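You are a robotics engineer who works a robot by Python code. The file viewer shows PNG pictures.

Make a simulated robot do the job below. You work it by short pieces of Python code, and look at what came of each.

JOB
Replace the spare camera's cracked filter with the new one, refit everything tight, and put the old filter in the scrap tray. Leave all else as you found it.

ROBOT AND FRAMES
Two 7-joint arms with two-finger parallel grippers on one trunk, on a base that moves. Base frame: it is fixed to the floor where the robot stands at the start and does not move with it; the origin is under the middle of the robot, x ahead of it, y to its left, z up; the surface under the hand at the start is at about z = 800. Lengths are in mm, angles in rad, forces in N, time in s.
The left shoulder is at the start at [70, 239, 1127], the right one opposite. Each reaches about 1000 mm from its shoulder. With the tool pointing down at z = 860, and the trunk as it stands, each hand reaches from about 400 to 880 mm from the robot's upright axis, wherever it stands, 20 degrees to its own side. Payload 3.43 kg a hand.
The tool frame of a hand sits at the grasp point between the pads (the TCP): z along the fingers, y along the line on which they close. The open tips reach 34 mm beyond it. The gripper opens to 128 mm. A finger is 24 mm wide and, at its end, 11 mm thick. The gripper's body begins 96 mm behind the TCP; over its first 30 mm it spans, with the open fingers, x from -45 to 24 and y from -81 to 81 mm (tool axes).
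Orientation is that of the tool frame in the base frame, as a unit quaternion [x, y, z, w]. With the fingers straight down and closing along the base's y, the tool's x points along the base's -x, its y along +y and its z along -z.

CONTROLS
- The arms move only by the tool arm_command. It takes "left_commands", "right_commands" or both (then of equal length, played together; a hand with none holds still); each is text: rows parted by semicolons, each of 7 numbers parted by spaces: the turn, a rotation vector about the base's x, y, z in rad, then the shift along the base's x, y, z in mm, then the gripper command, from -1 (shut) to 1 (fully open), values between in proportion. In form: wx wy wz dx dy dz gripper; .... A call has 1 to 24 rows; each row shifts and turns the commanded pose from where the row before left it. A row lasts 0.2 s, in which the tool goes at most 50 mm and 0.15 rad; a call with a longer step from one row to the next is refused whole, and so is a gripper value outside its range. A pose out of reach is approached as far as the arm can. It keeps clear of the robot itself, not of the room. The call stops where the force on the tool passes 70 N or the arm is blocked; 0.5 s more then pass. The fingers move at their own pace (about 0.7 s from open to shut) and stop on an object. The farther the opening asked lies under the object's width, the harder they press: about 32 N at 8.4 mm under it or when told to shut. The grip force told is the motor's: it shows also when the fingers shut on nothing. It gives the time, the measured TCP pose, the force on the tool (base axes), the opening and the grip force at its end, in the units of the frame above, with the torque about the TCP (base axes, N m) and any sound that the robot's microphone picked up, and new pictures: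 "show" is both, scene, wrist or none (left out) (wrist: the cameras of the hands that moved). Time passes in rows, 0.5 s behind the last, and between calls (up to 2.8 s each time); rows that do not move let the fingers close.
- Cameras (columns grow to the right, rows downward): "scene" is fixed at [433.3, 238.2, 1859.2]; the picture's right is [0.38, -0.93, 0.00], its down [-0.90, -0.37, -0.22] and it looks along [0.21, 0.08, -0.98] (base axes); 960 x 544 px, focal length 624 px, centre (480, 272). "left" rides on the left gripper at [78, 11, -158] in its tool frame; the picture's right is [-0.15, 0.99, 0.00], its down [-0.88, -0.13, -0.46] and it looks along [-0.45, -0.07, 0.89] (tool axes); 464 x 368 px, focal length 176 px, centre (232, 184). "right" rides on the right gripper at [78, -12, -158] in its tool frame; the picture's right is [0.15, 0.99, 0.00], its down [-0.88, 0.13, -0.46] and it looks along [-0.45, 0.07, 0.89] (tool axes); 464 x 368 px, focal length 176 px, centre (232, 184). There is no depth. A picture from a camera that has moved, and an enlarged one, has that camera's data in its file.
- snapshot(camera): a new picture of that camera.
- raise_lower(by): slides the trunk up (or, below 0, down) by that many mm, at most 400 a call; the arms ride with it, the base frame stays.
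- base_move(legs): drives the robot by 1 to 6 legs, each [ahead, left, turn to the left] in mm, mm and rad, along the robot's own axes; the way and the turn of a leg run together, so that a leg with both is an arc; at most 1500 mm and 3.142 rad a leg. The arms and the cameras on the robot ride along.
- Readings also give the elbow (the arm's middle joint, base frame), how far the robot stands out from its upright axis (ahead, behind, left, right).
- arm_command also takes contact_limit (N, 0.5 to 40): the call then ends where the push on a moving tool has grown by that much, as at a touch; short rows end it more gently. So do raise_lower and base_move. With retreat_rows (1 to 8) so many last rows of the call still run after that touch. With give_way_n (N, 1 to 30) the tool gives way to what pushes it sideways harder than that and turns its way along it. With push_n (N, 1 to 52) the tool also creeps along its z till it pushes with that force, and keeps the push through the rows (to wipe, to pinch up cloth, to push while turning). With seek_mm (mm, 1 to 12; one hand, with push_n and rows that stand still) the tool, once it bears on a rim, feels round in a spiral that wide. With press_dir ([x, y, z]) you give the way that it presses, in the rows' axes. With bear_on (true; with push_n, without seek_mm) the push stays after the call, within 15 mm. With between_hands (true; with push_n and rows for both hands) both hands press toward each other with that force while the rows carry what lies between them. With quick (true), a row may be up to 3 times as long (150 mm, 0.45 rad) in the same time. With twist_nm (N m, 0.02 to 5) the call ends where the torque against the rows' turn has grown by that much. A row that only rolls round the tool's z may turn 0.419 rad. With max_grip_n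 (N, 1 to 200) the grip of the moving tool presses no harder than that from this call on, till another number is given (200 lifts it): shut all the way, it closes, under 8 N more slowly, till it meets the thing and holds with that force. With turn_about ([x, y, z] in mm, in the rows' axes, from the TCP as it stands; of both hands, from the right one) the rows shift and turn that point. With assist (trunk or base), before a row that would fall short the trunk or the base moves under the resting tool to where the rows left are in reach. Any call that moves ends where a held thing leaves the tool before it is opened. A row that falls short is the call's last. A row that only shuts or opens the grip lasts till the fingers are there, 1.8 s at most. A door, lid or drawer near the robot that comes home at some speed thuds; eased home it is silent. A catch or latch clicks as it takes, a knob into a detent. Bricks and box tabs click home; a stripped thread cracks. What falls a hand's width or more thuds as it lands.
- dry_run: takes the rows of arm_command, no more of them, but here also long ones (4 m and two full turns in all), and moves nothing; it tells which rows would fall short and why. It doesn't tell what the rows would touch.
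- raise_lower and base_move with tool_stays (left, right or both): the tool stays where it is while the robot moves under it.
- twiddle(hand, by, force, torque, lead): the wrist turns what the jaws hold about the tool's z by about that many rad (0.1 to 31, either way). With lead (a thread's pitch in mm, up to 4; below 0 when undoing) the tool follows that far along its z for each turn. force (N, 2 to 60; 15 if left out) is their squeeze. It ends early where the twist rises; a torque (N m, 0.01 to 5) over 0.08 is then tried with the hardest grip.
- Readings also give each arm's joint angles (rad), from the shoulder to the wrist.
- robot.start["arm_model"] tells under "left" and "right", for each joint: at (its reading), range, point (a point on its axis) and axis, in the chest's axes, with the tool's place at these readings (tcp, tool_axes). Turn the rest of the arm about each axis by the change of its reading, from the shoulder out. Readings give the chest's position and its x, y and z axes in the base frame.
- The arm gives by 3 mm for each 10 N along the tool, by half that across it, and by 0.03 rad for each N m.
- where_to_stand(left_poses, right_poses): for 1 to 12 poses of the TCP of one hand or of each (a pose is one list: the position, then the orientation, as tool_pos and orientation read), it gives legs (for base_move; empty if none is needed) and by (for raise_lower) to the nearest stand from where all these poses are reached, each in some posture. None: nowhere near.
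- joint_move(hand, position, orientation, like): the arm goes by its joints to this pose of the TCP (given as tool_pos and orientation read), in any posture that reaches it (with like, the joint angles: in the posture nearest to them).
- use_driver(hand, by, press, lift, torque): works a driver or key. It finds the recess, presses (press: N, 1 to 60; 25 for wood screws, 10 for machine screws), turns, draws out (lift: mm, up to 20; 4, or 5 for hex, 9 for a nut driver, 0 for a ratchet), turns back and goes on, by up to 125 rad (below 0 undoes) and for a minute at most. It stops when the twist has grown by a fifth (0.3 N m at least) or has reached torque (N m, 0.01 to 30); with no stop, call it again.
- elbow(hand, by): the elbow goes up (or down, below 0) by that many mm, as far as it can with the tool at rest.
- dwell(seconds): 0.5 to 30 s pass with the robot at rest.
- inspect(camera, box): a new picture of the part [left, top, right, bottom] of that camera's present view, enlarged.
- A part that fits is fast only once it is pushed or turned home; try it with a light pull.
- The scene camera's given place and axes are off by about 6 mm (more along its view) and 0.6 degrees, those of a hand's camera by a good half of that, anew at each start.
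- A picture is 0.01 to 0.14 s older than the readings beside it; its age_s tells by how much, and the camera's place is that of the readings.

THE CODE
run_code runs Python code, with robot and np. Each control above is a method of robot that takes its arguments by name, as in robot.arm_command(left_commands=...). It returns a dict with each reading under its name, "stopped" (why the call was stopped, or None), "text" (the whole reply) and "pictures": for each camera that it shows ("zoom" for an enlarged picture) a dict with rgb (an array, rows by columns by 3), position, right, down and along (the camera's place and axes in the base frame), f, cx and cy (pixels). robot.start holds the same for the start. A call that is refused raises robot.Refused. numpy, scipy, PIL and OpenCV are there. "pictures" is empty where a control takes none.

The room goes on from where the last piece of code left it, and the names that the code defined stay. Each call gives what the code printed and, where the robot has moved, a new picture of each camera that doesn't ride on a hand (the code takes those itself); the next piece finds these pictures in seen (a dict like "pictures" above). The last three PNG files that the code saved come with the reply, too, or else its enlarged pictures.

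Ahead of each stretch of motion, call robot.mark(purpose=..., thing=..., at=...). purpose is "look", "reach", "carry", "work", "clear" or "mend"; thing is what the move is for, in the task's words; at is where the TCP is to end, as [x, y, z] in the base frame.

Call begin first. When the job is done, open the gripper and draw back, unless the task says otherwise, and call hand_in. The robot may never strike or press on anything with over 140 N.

Request:
begin()

```text
The code runs in /workdir/runs/start0.
time: 0.0
left_tool_pos: [346.8, 390.0, 1118.6]
left_orientation: [0.0, 1.0, -0.001, -0.001]
left_contact_force: [-0.4, -0.4, -0.4]
left_torque: [0.0, 0.0, 0.03]
left_finger_gap: 128.0
left_gripper_force: 0.1
left_joint angles: [0.035, 2.047, 0.426, 2.283, -0.92, 1.573, -2.332]
left_elbow: [92.8, 611.8, 1336.5]
right_tool_pos: [586.5, 29.8, 1120.7]
right_orientation: [0.0, 1.0, -0.001, -0.001]
right_contact_force: [0.0, 0.6, 0.5]
right_torque: [0.01, -0.01, 0.04]
right_finger_gap: 128.0
right_gripper_force: 0.0
right_joint angles: [1.792, 0.143, -1.25, 1.431, -1.391, 1.943, -1.784]
right_elbow: [486.4, -271.1, 1231.9]
trunk travel left (down, up): [-607.0, 333.0]
robot x, y, heading: [0.5, -0.4, -0.002]
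stands out: [634.0, 299.0, 703.0, 344.0]
chest position: [3.1, 1.5, 1126.6]
chest axes: [[1.0, 0.0, -0.0033], [0.0, 1.0, -0.0017], [0.0033, 0.0017, 1.0]]
at 0 s; pictures: scene
```

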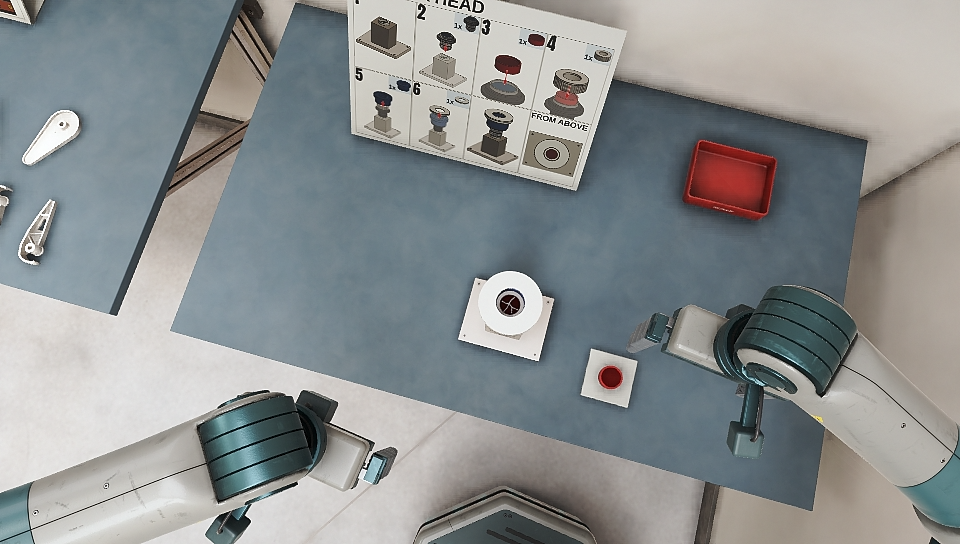

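```python
from PIL import Image
def save(p,name): Image.fromarray(np.asarray(p['rgb']).astype('uint8')).save(name)
r=robot.inspect(camera='scene',box=[340,0,640,200]); save(r['pictures']['zoom'],'card.png'); print(r['text'])
r=robot.inspect(camera='scene',box=[440,255,660,420]); save(r['pictures']['zoom'],'cam.png')
r=robot.snapshot(camera='right'); save(r['pictures']['right'],'r.png')
print(robot.start.keys()); print(robot.start['arm_model'])
```

```text
2.72 times; it has an f, cx and cy of its own
dict_keys(['stopped', 'text', 'time', 'left_tool_pos', 'left_orientation', 'left_contact_force', 'left_torque', 'left_finger_gap', 'left_gripper_force', 'left_joint angles', 'left_elbow', 'right_tool_pos', 'right_orientation', 'right_contact_force', 'right_torque', 'right_finger_gap', 'right_gripper_force', 'right_joint angles', 'right_elbow', 'trunk travel left (down, up)', 'robot x, y, heading', 'stands out', 'chest position', 'chest axes', 'pictures', 'arm_model'])
{'left': {'at': [0.03508, 2.04657, 0.42603, 2.28254, -0.92031, 1.57289, -2.33193], 'range': [[-1.15192, 2.96706], [-0.40143, 2.56563], [-2.56563, 2.56563], [0.03491, 2.51327], [-2.86234, 2.86234], [-2.00713, 2.00713], [-3.00197, 3.00197]], 'point': [[66.3, 161.3, 0.9], [66.3, 237.5, 1.0], [64.0, 351.6, 60.0], [88.0, 611.8, 210.9], [181.0, 551.7, 231.2], [338.8, 386.0, 232.2], [339.2, 386.1, 177.2]], 'axis': [[0.0, -1.0, -0.0017], [0.9993, -0.0001, 0.0384], [0.0176, -0.8881, -0.4593], [0.4441, 0.4185, -0.7922], [-0.6898, 0.724, -0.0042], [0.724, 0.6898, 0.0058], [-0.0056, -0.0025, 1.0]], 'slides': [False, False, False, False, False, False, False], 'tcp': [340.2, 386.6, -3.8], 'tool_axes': [[-1.0, -0.0001, -0.0056], [-0.0001, 1.0, 0.0025], [0.0056, 0.0025, -1.0]]}, 'right': {'at': [1.79263, 0.14242, -1.25053, 1.43117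, -1.39085, 1.94203, -1.78373], 'range': [[-1.15192, 2.96706], [-0.40143, 2.56563], [-2.56563, 2.56563], [0.03491, 2.51327], [-2.86234, 2.86234], [-2.00713, 2.00713], [-3.00197, 3.00197]], 'point': [[66.3, -165.2, 0.3], [66.3, -241.4, 0.2], [190.3, -259.7, 28.5], [481.7, -271.7, 105.8], [533.5, -182.5, 150.8], [578.1, 25.8, 234.6], [578.4, 25.9, 179.6]], 'axis': [[0.0, -1.0, -0.0017], [0.2232, 0.0017, -0.9748], [0.9649, -0.1423, 0.2207], [-0.2554, -0.3133, 0.9147], [0.1947, 0.91, 0.366], [-0.9775, 0.2111, -0.005], [0.0056, 0.0024, -1.0]], 'slides': [False, False, False, False, False, False, False], 'tcp': [579.4, 26.3, -1.4], 'tool_axes': [[-1.0, -0.0002, -0.0056], [-0.0002, 1.0, 0.0024], [0.0056, 0.0024, -1.0]]}}
at 0 s; pictures: card.png, cam.png, r.png
```

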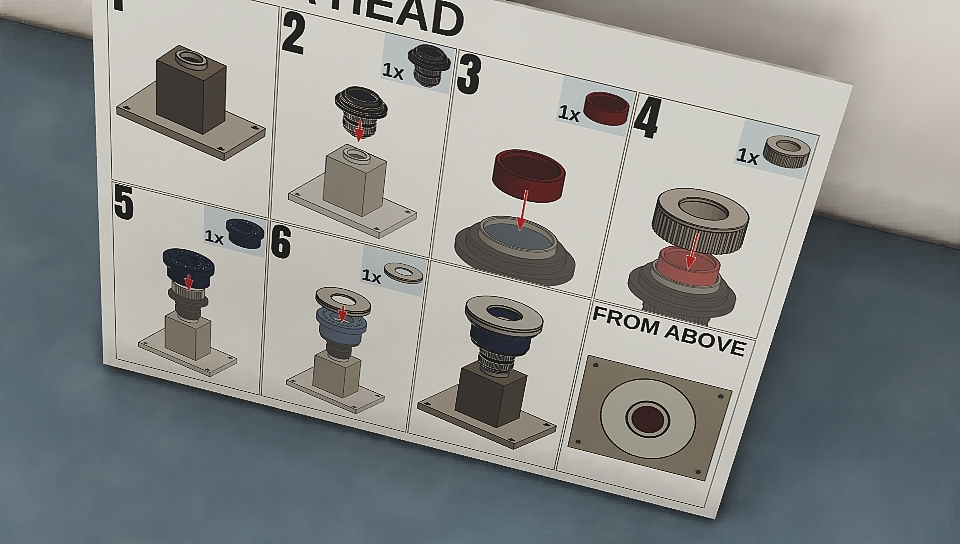

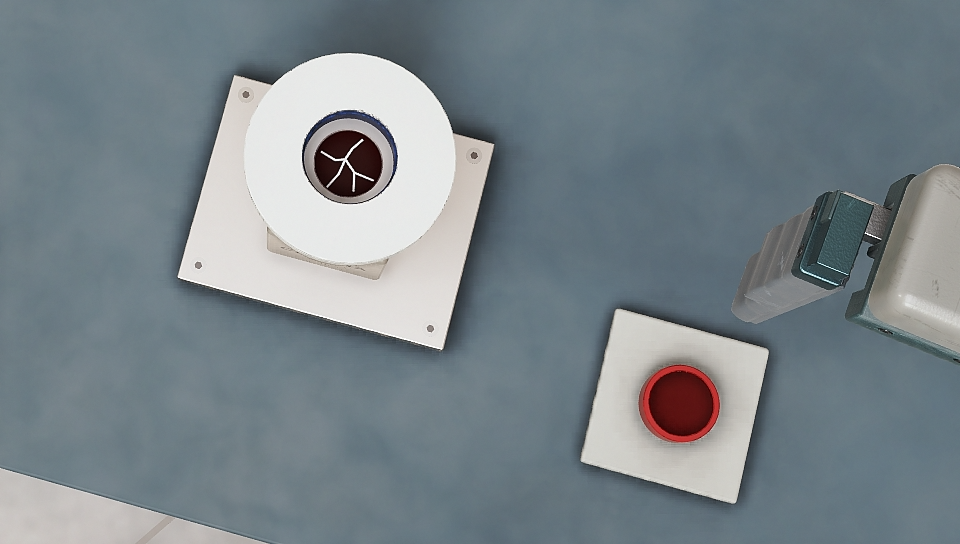

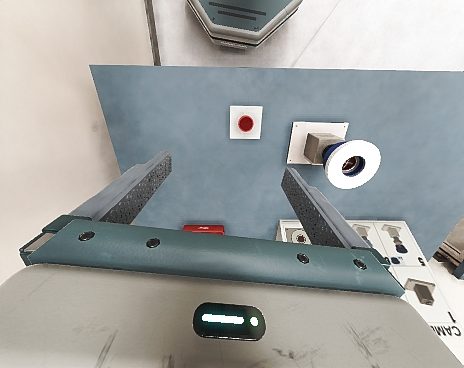

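```python
def zoom(cam,box,name=None):
    r=robot.inspect(camera=cam,box=box); p=r['pictures']['zoom']
    if name: save(p,name)
    return p
zoom('scene',[410,0,560,110],'a.png')
zoom('scene',[350,60,500,170],'b.png')
zoom('scene',[470,35,620,185],'c.png');
```

```text
at 0 s; pictures: a.png, b.png, c.png
```

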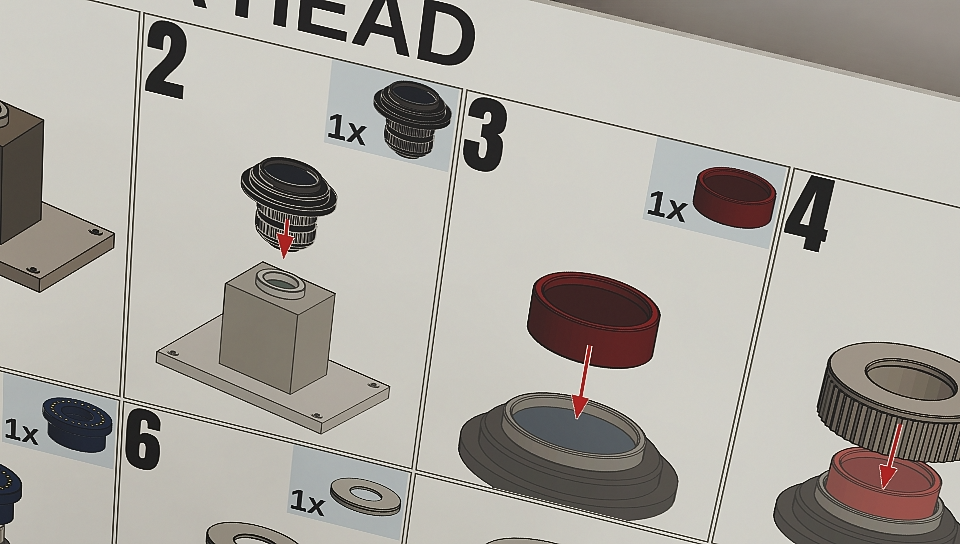

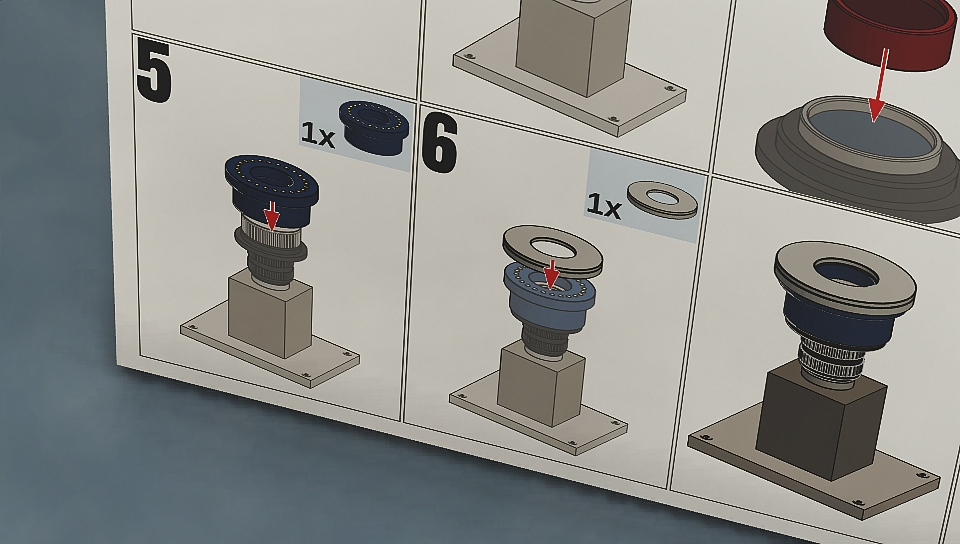

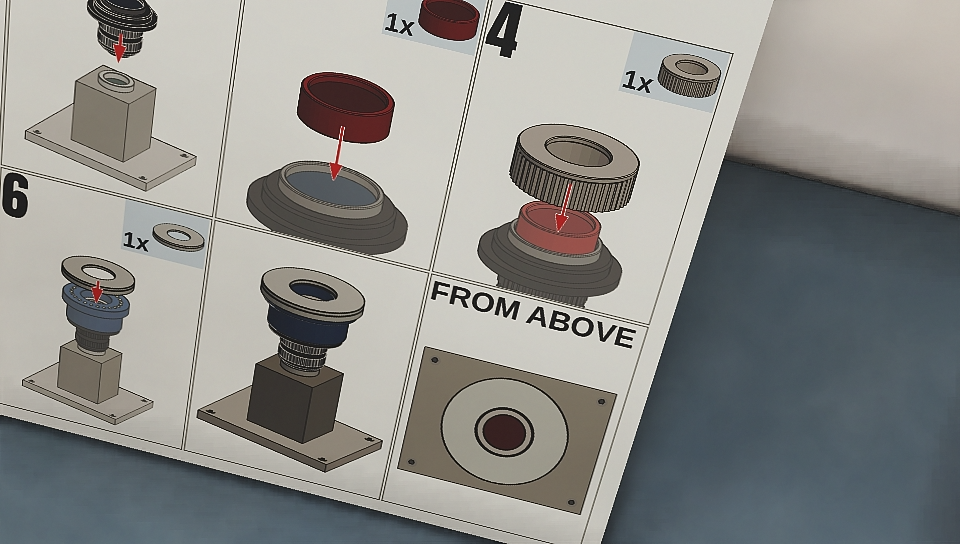

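```python
pr=zoom('right',[280,110,390,200],'a.png')
r=robot.snapshot(camera='left'); save(r['pictures']['left'],'l.png')
ps=zoom('scene',[450,260,570,365],'b.png')
print({k:v for k,v in pr.items() if k!='rgb'})
```

```text
{'position': array([ 508.6,   18.3, 1278.2]), 'right': array([-0.1463,  0.9892, -0.0021]), 'down': array([0.8813, 0.1314, 0.4539]), 'along': array([ 0.4493,  0.0646, -0.891 ]), 'f': 721.2, 'cx': -189.2, 'cy': 302.6, 'age_s': 0.029}
at 0 s; pictures: a.png, l.png, b.png
```

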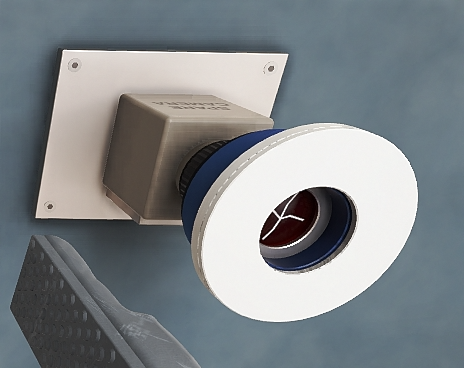

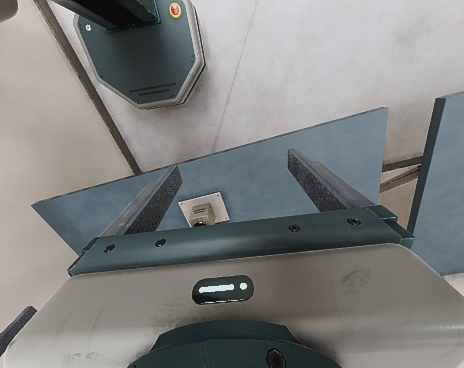

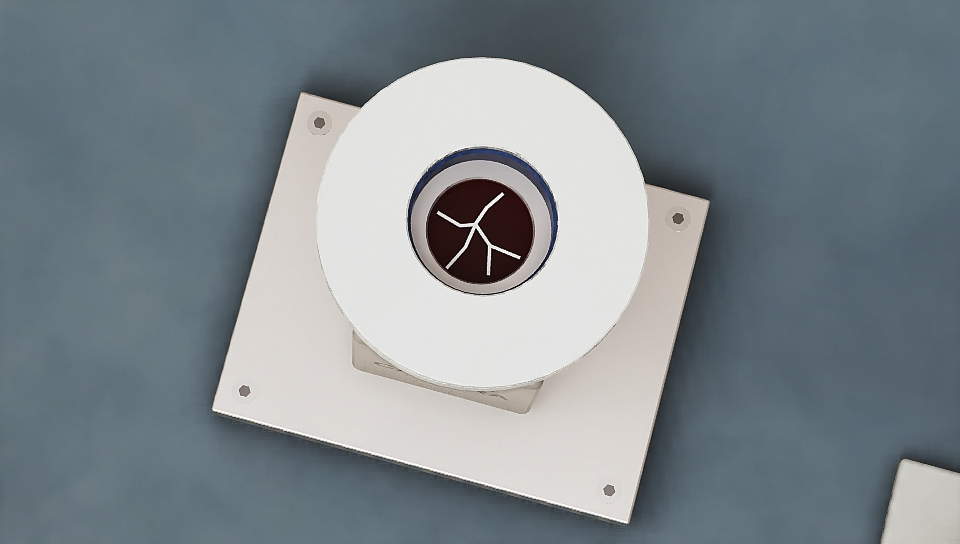

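```python
def tile(ps,name,cols=2):
    ims=[Image.fromarray(np.asarray(p['rgb']).astype('uint8')) for p in ps]
    w=max(i.width for i in ims);h=max(i.height for i in ims)
    rows=(len(ims)+cols-1)//cols
    o=Image.new('RGB',(w*cols,h*rows))
    for k,i in enumerate(ims): o.paste(i,((k%cols)*w,(k//cols)*h))
    o.save(name)
zoom('scene',[360,75,480,150],'a.png')
zoom('scene',[460,100,540,170],'b.png')
zoom('scene',[660,130,800,230],'c.png');
```

```text
at 0 s; pictures: a.png, b.png, c.png
```

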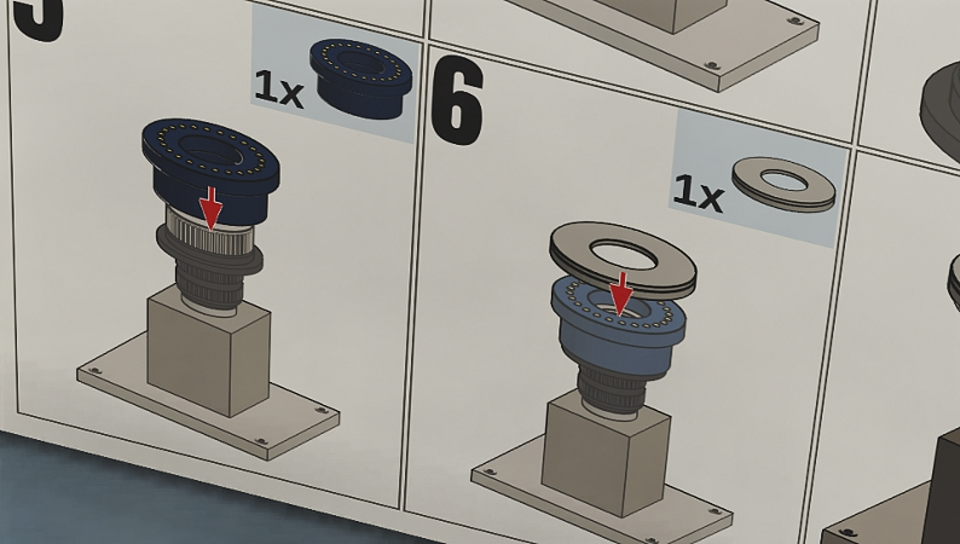

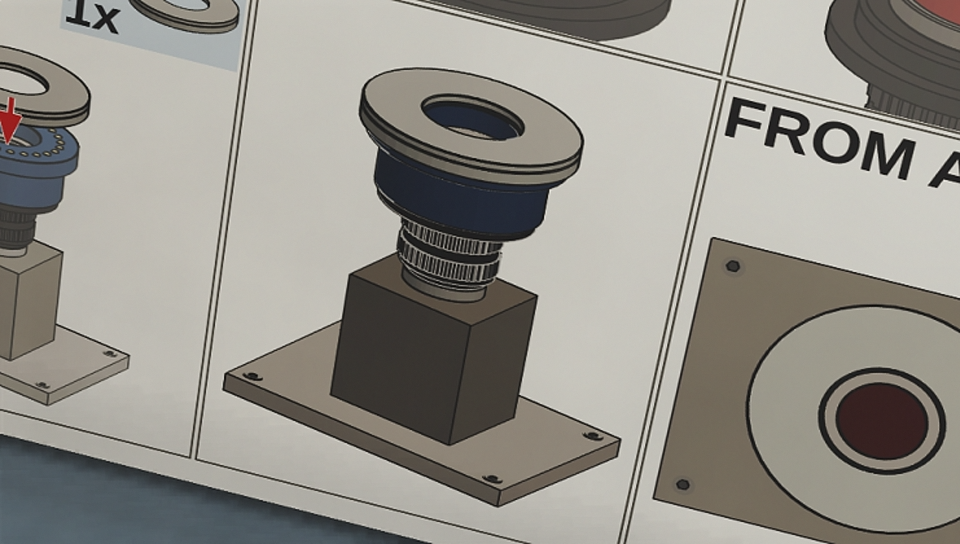

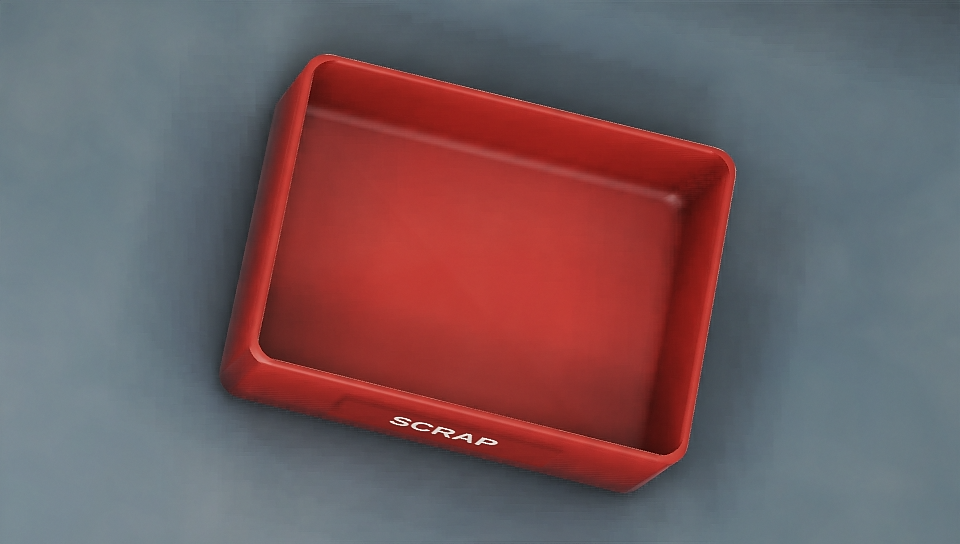

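```python
import cv2
from scipy.spatial.transform import Rotation as Rot
from scipy.optimize import least_squares
np.set_printoptions(precision=2,suppress=True,linewidth=150)
def ray(p,u,v):
    d=np.array(p['along'])+np.array(p['right'])*(u-p['cx'])/p['f']+np.array(p['down'])*(v-p['cy'])/p['f']
    return np.array(p['position'],float),d/np.linalg.norm(d)
def onz(p,u,v,z):
    o,d=ray(p,u,v); return o+d*(z-o[2])/d[2]
def proj(p,X):
    X=np.atleast_2d(X)-np.array(p['position'])
    z=X@np.array(p['along'])
    return np.stack([p['cx']+p['f']*(X@np.array(p['right']))/z,p['cy']+p['f']*(X@np.array(p['down']))/z],1)
def tri(obs):
    A=np.zeros((3,3));b=np.zeros(3);rs=[]
    for p,u,v in obs:
        o,d=ray(p,u,v);M=np.eye(3)-np.outer(d,d);A+=M;b+=M@o;rs.append((o,M))
    X=np.linalg.solve(A,b)
    return X,[round(float(np.linalg.norm(M@(X-o))),1) for o,M in rs]
# screws: scene ps, right pr
print(tri([(ps,244,390),(pr,271,69)]))
print(tri([(ps,609,490),(pr,75,65)]))
print(tri([(ps,678,218),(pr,50,206)]))
print('crack',tri([(ps,476,224),(pr,281,218)]))
pl=zoom('left',[165,180,245,240],'l.png')
pf_s=zoom('scene',[560,340,660,415],'a.png')
pf_r=zoom('right',[210,90,290,155],'b.png')
```

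```text
(array([541.56, 310.7 , 813.29]), [1.4, 1.4])
(array([556.4 , 189.57, 813.56]), [0.8, 0.8])
(array([647.26, 200.6 , 814.92]), [1.1, 1.1])
crack (array([596.11, 258.1 , 951.52]), [0.9, 0.9])
at 0 s; pictures: l.png, a.png, b.png
```

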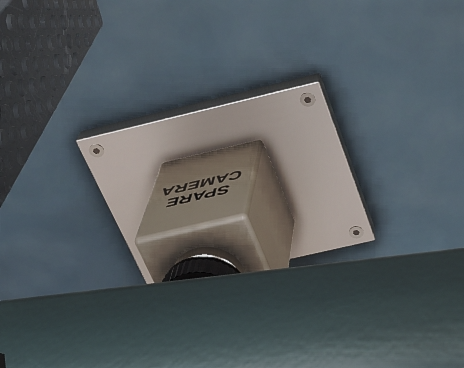

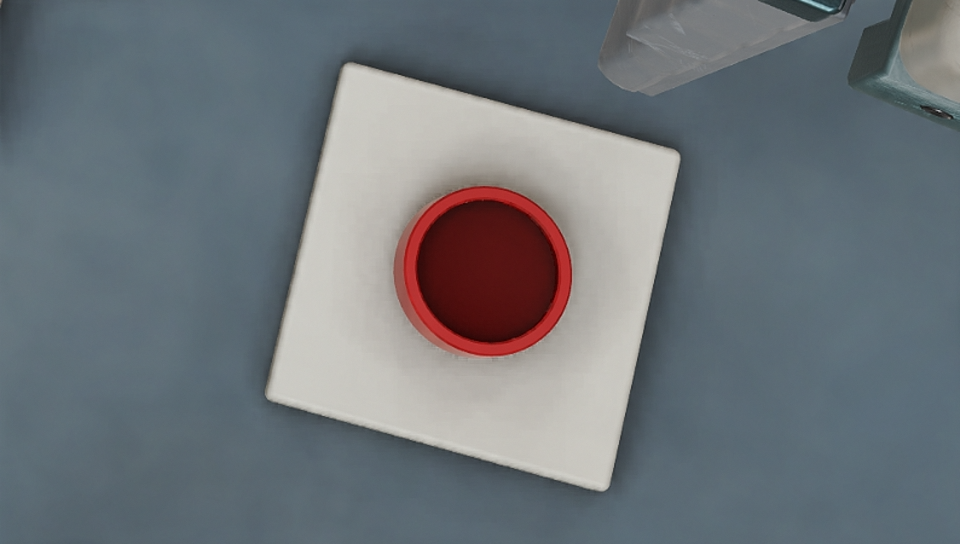

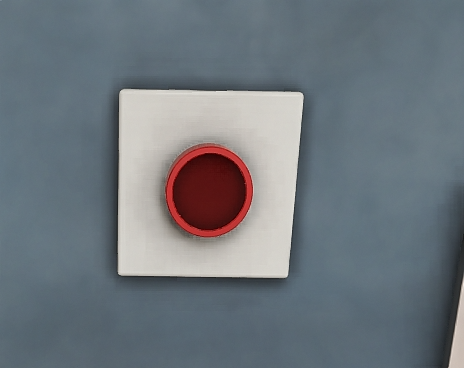

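```python
print(tri([(ps,244,390),(pr,271,69),(pl,307.5,99.5)]))
print(tri([(ps,609,490),(pr,75,65),(pl,96.5,150.5)]))
print(tri([(ps,319,123),(pl,356,232)]))
print('LR',tri([(pr,271,69),(pl,307.5,99.5)]),tri([(pr,75,65),(pl,96.5,150.5)]))
print('filter top',tri([(pf_s,488,271),(pf_r,209.5,191.5)]))
for a,b in [((344,61),(288,276)),((682,151),(118,275)),((607,493),(120,89)),((264,399),(304,92))]:
    print(tri([(pf_s,*a),(pf_r,*b)]))
def contours(p,maskf,minlen=60):
    m=maskf(np.asarray(p['rgb']).astype(int)).astype('uint8')
    cs,h=cv2.findContours(m,cv2.RETR_CCOMP,cv2.CHAIN_APPROX_NONE)
    return [c[:,0,:].astype(float) for c in cs if len(c)>minlen]
def circfit(P):
    P=np.asarray(P)[:,:2]
    f=lambda q:np.linalg.norm(P-q[:2],axis=1)-q[2]
    q=least_squares(f,[*P.mean(0),P.std(0).mean()*1.4],loss='cauchy',f_scale=0.3)
    return q.x,np.median(np.abs(q.fun))
def circ_on(p,pts,z): return circfit([onz(p,u,v,z) for u,v in pts])
so=[(317,222),(649,222),(483,57),(483,387)]
ro=[(418,195),(330,123),(202,255),(280,322),(250,160),(380,275)]
for z in (970,975,980,985,990): print(z,circ_on(ps,so,z),circ_on(pr,ro,z))
print(circ_on(pf_s,[(404,271),(572,271),(488,186),(488,356)],822))
print('tray',[onz(seen['scene'] if 'seen' in globals() and seen else robot.start['pictures']['scene'],u,v,845) for u,v in [(698,140),(777,158),(767,216),(686,196)]])
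sc=robot.start['pictures']['scene']
print('table',[onz(sc,u,v,803) for u,v in [(171,330),(812,509),(867,141),(296,4)]])
print('card',[onz(sc,u,v,803) for u,v in [(352,135),(577,190)]])
```

```text
(array([542.48, 315.03, 804.31]), [3.9, 2.0, 2.8])
(array([558.26, 192.73, 801.86]), [3.7, 1.8, 2.9])
(array([638.41, 325.5 , 796.76]), [3.0, 3.0])
LR (array([541.7 , 317.26, 803.86]), [1.1, 1.1]) (array([558.04, 194.84, 801.47]), [1.4, 1.4])
filter top (array([568.1 ,  61.06, 823.69]), [0.0, 0.0])
(array([602.28, 105.45, 809.04]), [0.5, 0.5])
(array([611.93,  26.98, 813.1 ]), [0.1, 0.1])
(array([533.89,  16.6 , 806.4 ]), [0.5, 0.5])
(array([523.94,  95.8 , 805.52]), [0.0, 0.0])
970 (array([595.49, 256.19,  46.48]), np.float64(0.1880518397487343)) (array([592.58, 259.04,  47.26]), np.float64(0.20608357817342338))
975 (array([594.58, 256.09,  46.22]), np.float64(0.1869975107124766)) (array([591.22, 255.13,  46.5 ]), np.float64(0.20381090668708524))
980 (array([593.67, 255.99,  45.96]), np.float64(0.1859430297999367)) (array([589.86, 251.23,  45.73]), np.float64(0.2015760054970599))
985 (array([592.75, 255.89,  45.7 ]), np.float64(0.18488840434932996)) (array([589.94, 246.72,  45.18]), np.float64(0.17612835923687697))
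990 (array([591.84, 255.79,  45.43]), np.float64(0.18383364143581105)) (array([587.14, 243.41,  44.19]), np.float64(0.1972056523001804))
(array([568.37,  60.81,  19.01]), np.float64(0.004236594456989096))
tray [array([1009.91,   59.84,  845.  ]), array([1029.18,  -77.7 ,  845.  ]), array([920.77, -91.19, 845.  ]), array([903.35,  47.56, 845.  ])]
table [array([365.38, 777.19, 803.  ]), array([ 494.98, -308.85,  803.  ]), array([1147.4 , -233.63,  803.  ]), array([1013.27,  854.52,  803.  ])]
card [array([806.21, 641.26, 803.  ]), array([860.51, 223.88, 803.  ])]
at 0 s; pictures: none, as the robot has not moved
```

```python
pc=zoom('scene',[340,0,640,200])
# grid corners in card.png pixels -> card plane
def toscene(p,u,v): return np.array([(u-p['cx'])/p['f'],(v-p['cy'])/p['f']])
src=np.float32([toscene(pc,*q) for q in [(115,358),(707,507),(819,135),(280,7)]])
W,H=700,880
dst=np.float32([(0,2*H),(4*W,2*H),(4*W,0),(W,0)])
Hm=cv2.getPerspectiveTransform(src,dst)
def panel(i,j):
    c=np.float32([[(i*W,j*H),((i+1)*W,j*H),((i+1)*W,(j+1)*H),(i*W,(j+1)*H)]])
    s=cv2.perspectiveTransform(c,np.linalg.inv(Hm))[0]*624+[480,272]
    b=[int(s[:,0].min())-2,max(0,int(s[:,1].min())-2),int(s[:,0].max())+2,int(s[:,1].max())+2]
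    p=zoom('scene',b)
    K=np.array([[1/p['f'],0,-p['cx']/p['f']],[0,1/p['f'],-p['cy']/p['f']],[0,0,1]])
    T=np.array([[1,0,-i*W],[0,1,-j*H],[0,0,1]])
    return {'rgb':cv2.warpPerspective(np.asarray(p['rgb']).astype('uint8'),T@Hm@K,(W,H),flags=cv2.INTER_CUBIC)}
tile([panel(2,0),panel(3,0)],'a.png');tile([panel(0,1),panel(1,1)],'b.png');tile([panel(2,1),panel(3,1)],'c.png')
```

```text
at 0 s; pictures: a.png, b.png, c.png
```

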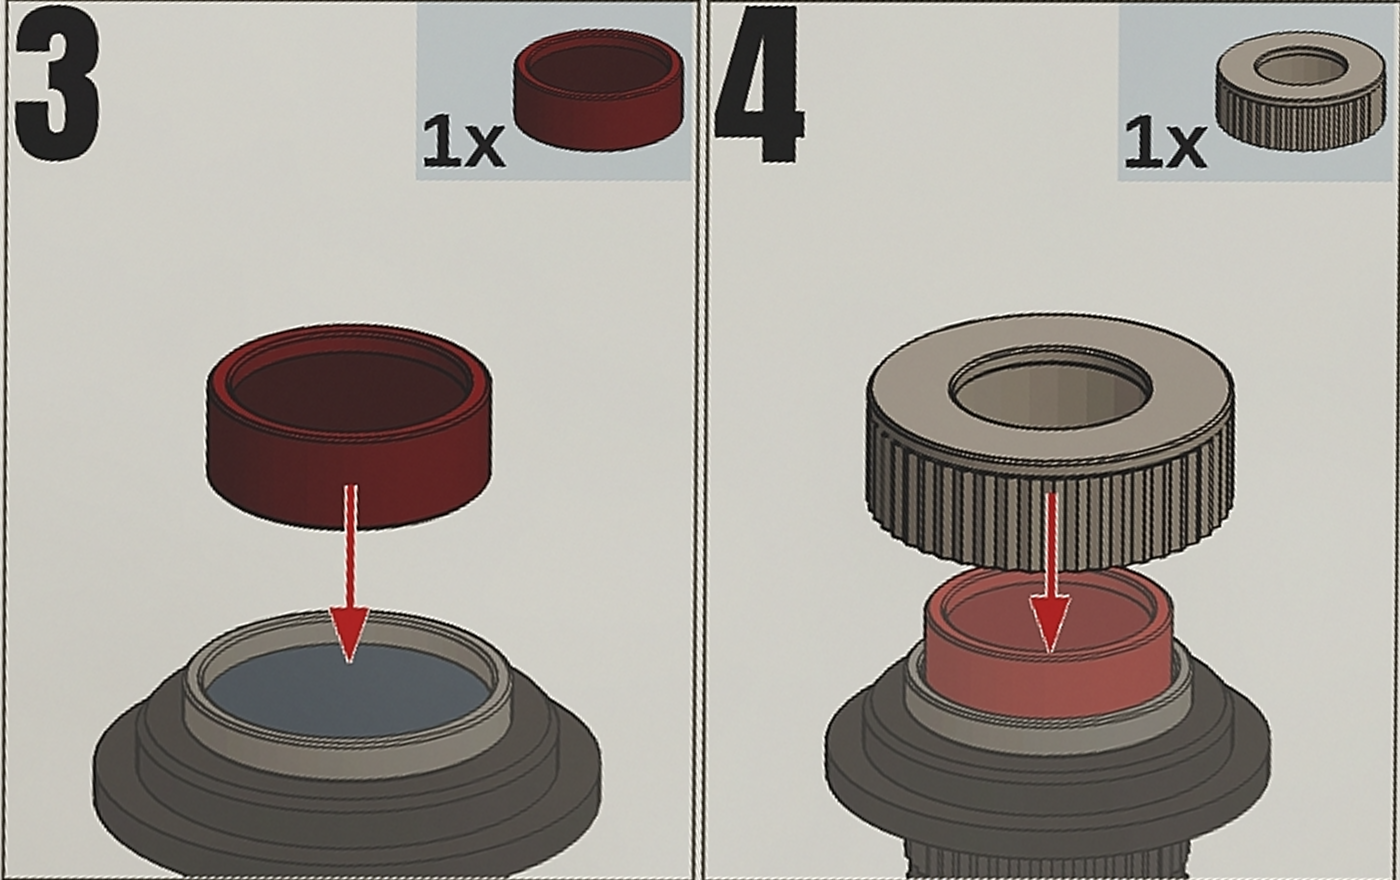

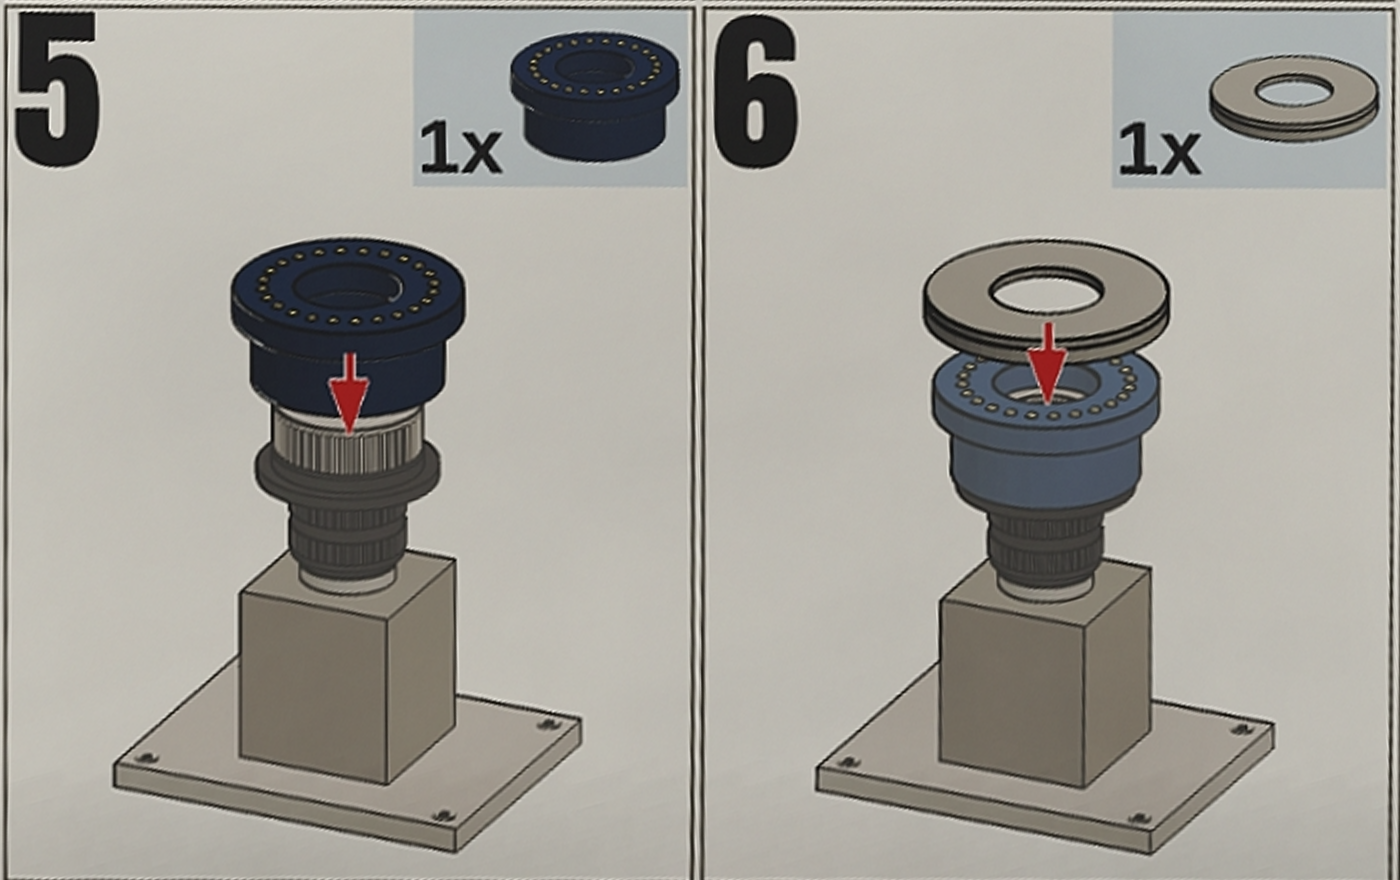

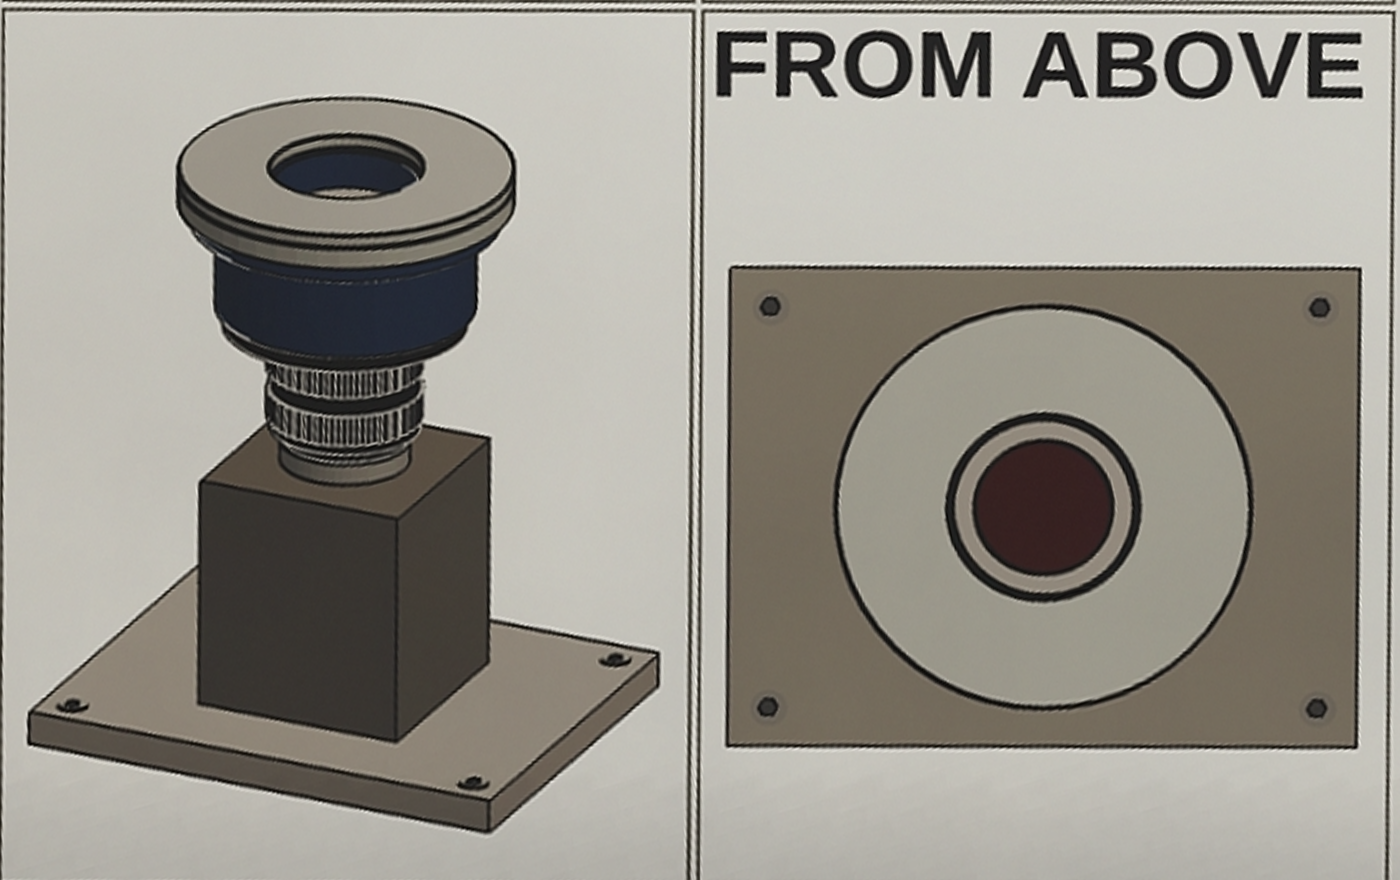

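```python
D=[0,1,0,0]
def yawq(a,tilt=0): return list((Rot.from_rotvec([0,0,a])*Rot.from_rotvec([0,-tilt,0])*Rot.from_quat(D)).as_quat())
print(robot.where_to_stand(left_poses=[[593,257,996]+D,[593,257,1050]+D,[560,480,835]+D,[680,440,860]+D],right_poses=[[593,257,975]+D,[568,61,845]+D,[955,-20,845]+D,[955,-20,900]+D])['text'])
print(robot.dry_run(left_commands='0 0 0 246 -133 -60 1; 0 0 0 0 0 -62 1')['text'])
print(robot.dry_run(right_commands='0 0 0 7 227 -80 1; 0 0 0 0 0 -65 1')['text'])
for t in (0.3,0.45,0.6):
    print(t,robot.dry_run(right_commands=f'0 {-t} 0 350 -50 -200 1; 0 0 0 0 0 -75 1')['text'])
```

```text
legs: [[300.0, -75.0, 0.0], [0.0, 0.0, 0.262]]
by: 0.0
every row is in reach
every row is in reach
0.3 right hand would fall short: row 1, 2 (row 1: the arm is stretched; short by 99.0 mm and 0.07 rad; no clear posture reaches the last pose from here; it does with the base 200.0 mm ahead and 0.0 to the left; with assist the robot looks for a place from which the rows are in reach)
0.45 right hand would fall short: row 1, 2 (row 1: the arm is stretched; short by 45.0 mm and 0.052 rad; no clear posture reaches the last pose from here; it does with the base 100.0 mm ahead and 0.0 to the left; with assist the robot looks for a place from which the rows are in reach)
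0.6 right hand would fall short: row 2 (row 2: the arm is stretched; short by 9.0 mm and 0.0 rad; another posture of the arm reaches the last pose; with assist the robot looks for a place from which the rows are in reach)
at 0 s; pictures: scene
```

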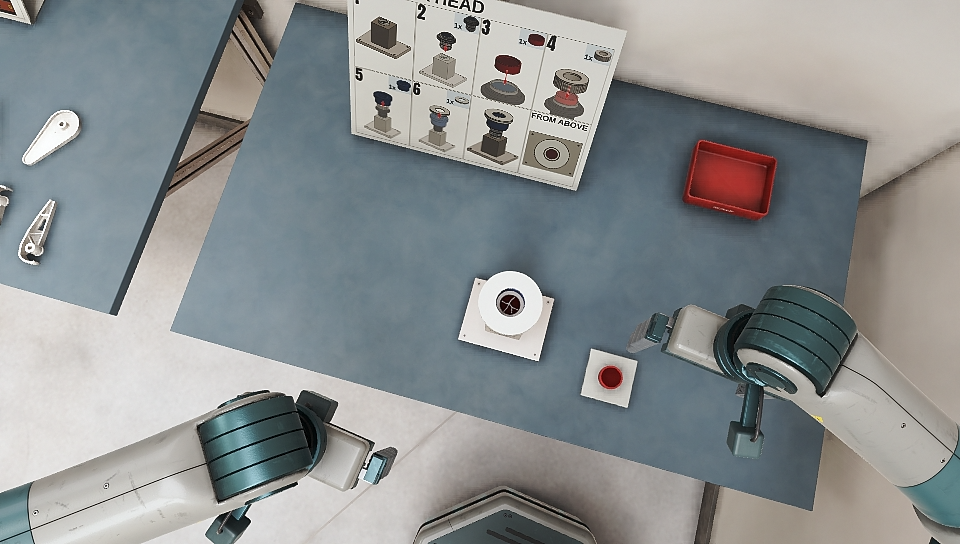

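```python
S={'r':robot.start}
def pos(h): return np.array(S['r'][h+'_tool_pos'],float)
def ori(h): return Rot.from_quat(S['r'][h+'_orientation'])
def yaw_of(h):
    return float((ori(h)*Rot.from_quat(D).inv()).as_rotvec()[2])
def gcmd(mm): return float(np.clip(mm/64-1,-1,1))
G={'left':1.0,'right':1.0}
def fmt(rows): return '; '.join(' '.join(f'{x:.4f}' for x in r) for r in rows)
def rep(r,h):
    tl=ori(h).apply([0,0,1])
    print(f"t={r['time']} stop={r['stopped']} pos={r[h+'_tool_pos']} yaw={yaw_of(h):.3f} zax=({tl[0]:.4f},{tl[1]:.4f}) F={r[h+'_contact_force']} T={r[h+'_torque']} gap={r[h+'_finger_gap']} gf={r[h+'_gripper_force']} j7={r[h+'_joint angles'][6]}")
    ex={k:v for k,v in r.items() if k not in robot.start and k!='pictures'}
    if ex: print('   ',ex)
def cmd(h,rows,**kw):
    r=robot.arm_command(**{h+'_commands':fmt(rows)},**kw); S['r']=r; G[h]=rows[-1][6]; rep(r,h); return r
def plan(h,wps,yaw=None,grip=None,v=40,blend=25,n=None,q=None,gfrom=0.0):
    P=[pos(h)]+[np.array(w,float) for w in wps]
    pts=[P[0]]
    for i in range(1,len(P)-1):
        a,b,c=P[i-1],P[i],P[i+1]
        la,lc=np.linalg.norm(b-a),np.linalg.norm(c-b)
        s=b+(a-b)/la*min(blend,la/2); e=b+(c-b)/lc*min(blend,lc/2)
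        pts+=[(1-t)**2*s+2*t*(1-t)*b+t*t*e for t in np.linspace(0,1,12)]
    pts.append(P[-1]); pts=np.array(pts)
    L=np.r_[0,np.cumsum(np.linalg.norm(np.diff(pts,axis=0),axis=1))]
    if q is None and yaw is not None: q=yawq(yaw)
    w=np.zeros(3) if q is None else (Rot.from_quat(q)*ori(h).inv()).as_rotvec()
    if n is None: n=int(min(24,max(2,np.ceil(1.25*L[-1]/v)+1,np.ceil(1.3*np.linalg.norm(w)/0.14))))
    t=(np.arange(n)+0.5)/n; sp=np.minimum(1,np.minimum(t,1-t)/0.2); s=np.r_[0,np.cumsum(sp)]/sp.sum()
    X=np.stack([np.interp(s*L[-1],L,pts[:,k]) for k in range(3)],1)
    g=G[h] if grip is None else grip
    return [[*(w*(s[i+1]-s[i])),*(X[i+1]-X[i]),g if s[i]>=gfrom else G[h]] for i in range(n)]
def go(h,wps,yaw=None,grip=None,v=40,blend=25,n=None,q=None,gfrom=0.0,**kw):
    return cmd(h,plan(h,wps,yaw,grip,v,blend,n,q,gfrom),**kw)
def snap(cam,name=None):
    p=robot.snapshot(camera=cam)['pictures'][cam]
    if name: save(p,name)
    return p
def zat(cam,X,rad,name=None):
    p=snap(cam); u,v=proj(p,X)[0]; d=(np.array(X)-p['position'])@p['along']; k=rad*p['f']/d
    h,w=p['rgb'].shape[:2]
    b=[int(max(0,u-k*w/h)),int(max(0,v-k)),int(min(w,u+k*w/h)),int(min(h,v+k))]
    z=zoom(cam,b,name)
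    if cam!='scene': z['tcp']=pos(cam); z['R']=ori(cam)
    return z
robot.mark(purpose='reach',thing='white diffuser ring of the spare camera',at=[593,257,996])
r=go('left',[[535,288,1055]],yaw=0)
snap('left','l.png'); p1=zat('left',[593,257,910],115,'a.png')
```

```text
t=2.2 stop=None pos=[536.8, 287.1, 1052.5] yaw=0.000 zax=(-0.0020,0.0000) F=[0.4, 0.2, 0.0] T=[-0.04, 0.03, 0.01] gap=128.0 gf=0.0 j7=-2.311
    {"left joints allow a turn about the tool's z of": [0.698, -5.411]}
at 2 s; pictures: scene, l.png, a.png
```

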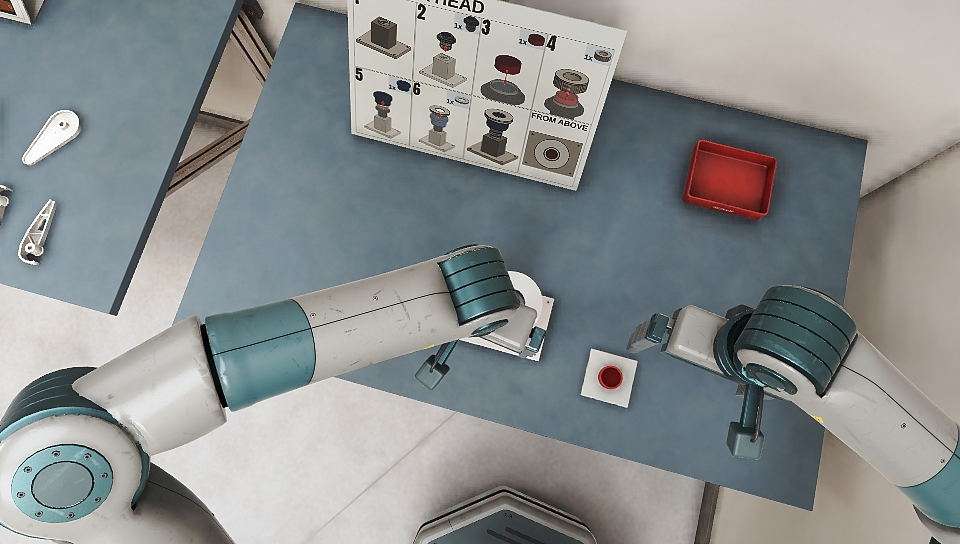

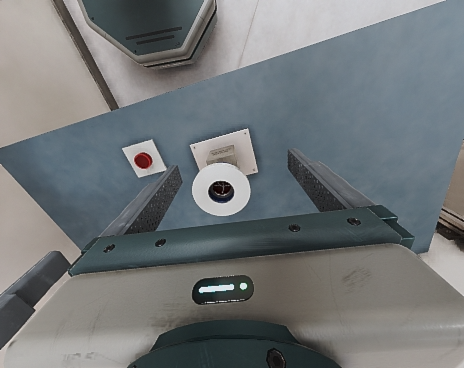

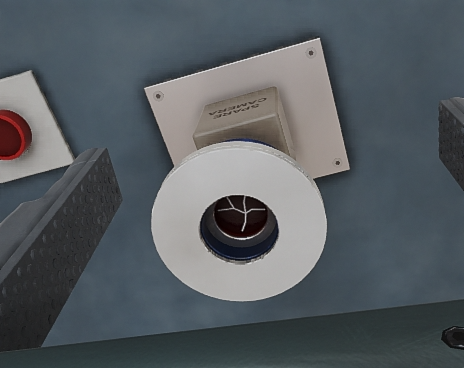

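```python
r=robot.snapshot(camera='left'); print(r.keys(), r['text']); print({k:v for k,v in r['pictures']['left'].items() if k!='rgb'})
from scipy.ndimage import map_coordinates, gaussian_filter
def circ3(c,R,ang,ax=None):
    P=np.stack([R*np.cos(ang),R*np.sin(ang),0*ang],1)
    if ax is not None: P=ax.apply(P)
    return P+np.array(c)
def edges(p,c,R,win=3,ang=None,sign=-1,chan=None,thr=3):
    im=np.asarray(p['rgb']).astype(float)
    g=gaussian_filter(im.mean(2) if chan is None else im@np.array(chan,float),0.8)
    if ang is None: ang=np.linspace(0,2*np.pi,120,endpoint=False)
    rs=np.linspace(R-win,R+win,81); out=[]
    for a in ang:
        uv=proj(p,np.array(c)+np.stack([rs*np.cos(a),rs*np.sin(a),0*rs],1))
        if uv.min()<1 or uv[:,0].max()>g.shape[1]-2 or uv[:,1].max()>g.shape[0]-2: continue
        s=map_coordinates(g,[uv[:,1]-0.5,uv[:,0]-0.5],order=3,mode='nearest',prefilter=False)
        d=np.gradient(s)/max(1e-6,np.linalg.norm(uv[1]-uv[0])); d=np.abs(d) if sign==0 else d*sign
        k=np.argmax(d)
        if 1<k<79 and d[k]>thr: out.append(uv[k])
    return np.array(out)
def draw(p,name,circs=(),pts=None,k=2):
    im=cv2.resize(np.asarray(p['rgb']).astype('uint8'),None,fx=k,fy=k,interpolation=cv2.INTER_CUBIC)
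    for c,R in circs:
        for u,v in proj(p,circ3(c,R,np.linspace(0,2*np.pi,72))): cv2.circle(im,(int(u*k),int(v*k)),1,(0,255,0),-1)
    if pts is not None:
        for u,v in pts: cv2.circle(im,(int(u*k),int(v*k)),1,(255,255,0),-1)
    if name: Image.fromarray(im).save(name)
    return {'rgb':im}
print(tri([(pl,307.5,99.5),(p1,311,53)]),tri([(pl,96.5,150.5),(p1,158.5,96)]),tri([(pl,356,232),(p1,337,162.5)]))
print(tri([(pr,271,69),(p1,311,53)]),tri([(pr,75,65),(p1,158.5,96)]))
print('crack',tri([(pr,281,218),(p1,245.5,213)]))
p1z=zat('left',[593,257,970],58)
e1=edges(p1z,[594,258,970],46.5,4,np.linspace(-1.8,1.8,70))
er=edges(pr,[593,259,970],47,3,np.linspace(-0.2,2.7,60))
for z in (960,964,967,970,973): print(z,circ_on(p1z,e1,z),circ_on(pr,er,z))
draw(p1z,'a.png',pts=e1);
```

```text
dict_keys(['stopped', 'text', 'taken', 'pictures']) taken
{'position': array([ 458.3,  300.6, 1211.7]), 'right': array([ 0.15,  0.99, -0.  ]), 'down': array([ 0.88, -0.13,  0.45]), 'along': array([ 0.45, -0.07, -0.89]), 'f': 176.4, 'cx': 232.0, 'cy': 184.0, 'age_s': 0.016}
(array([540.39, 318.42, 808.04]), [0.1, 0.1]) (array([555.57, 198.21, 807.87]), [0.0, 0.0]) (array([630.81, 329.75, 808.28]), [0.2, 0.2])
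(array([541.4 , 318.56, 800.7 ]), [0.4, 0.4]) (array([557.65, 195.54, 797.51]), [0.4, 0.4])
crack (array([597.52, 265.21, 941.64]), [0.3, 0.3])
960 (array([597.95, 262.36,  47.73]), np.float64(0.032224049105781916)) (array([597.45, 267.24,  48.43]), np.float64(0.04767020835063107))
964 (array([595.73, 262.97,  46.97]), np.float64(0.031719761567956084)) (array([596.34, 264.11,  47.82]), np.float64(0.047074472068121764))
967 (array([594.06, 263.42,  46.4 ]), np.float64(0.0313413092298056)) (array([595.5 , 261.77,  47.36]), np.float64(0.04662760062876359))
970 (array([592.4 , 263.88,  45.84]), np.float64(0.030962656040017578)) (array([594.66, 259.42,  46.91]), np.float64(0.04618066911941909))
973 (array([590.74, 264.33,  45.27]), np.float64(0.03058380353229495)) (array([593.82, 257.07,  46.45]), np.float64(0.04573367777124915))
at 2 s; pictures: a.png
```

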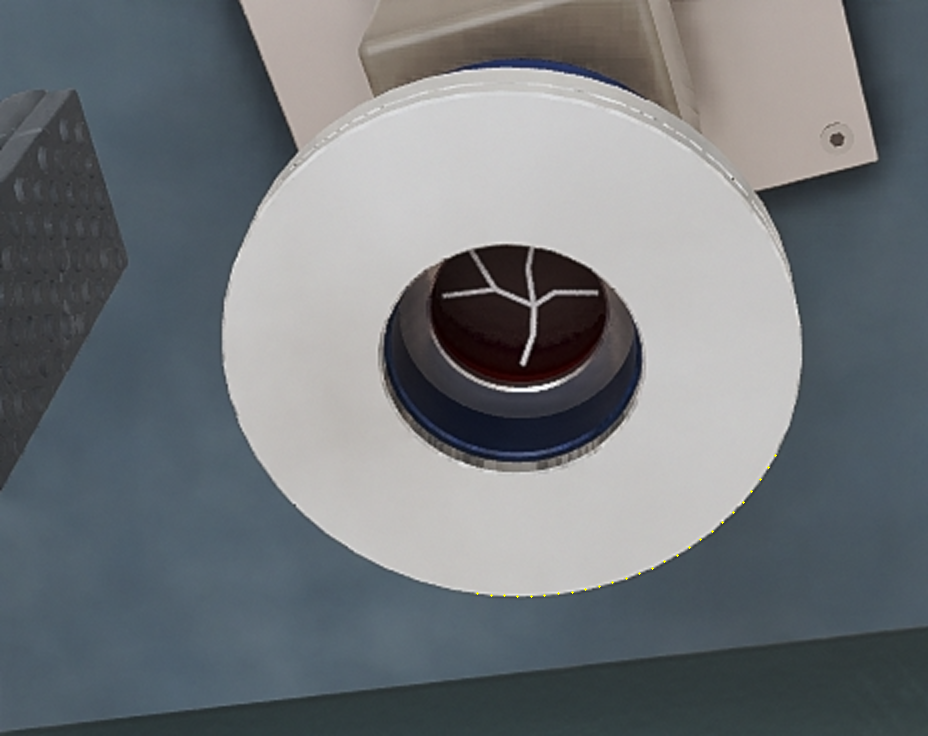

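```python
fa=zoom('left',[110,155,200,240]); fb=zoom('left',[270,135,360,220])
def tool2base(h,X): return ori(h).apply(X)+pos(h)
def base2tool(h,X): return ori(h).inv().apply(np.array(X)-pos(h))
pts=tool2base('left',[(x,y,z) for x in(-12,0,12) for y in(-64,64) for z in (34,20,0,-20,-40)])
tile([draw(fa,None,pts=proj(fa,pts)),draw(fb,None,pts=proj(fb,pts))],'a.png')
print(fa['rgb'].shape, base2tool('left',fa['position']))
```

```text
(368, 464, 3) [  78.82   13.5  -159.04]
at 2 s; pictures: a.png
```

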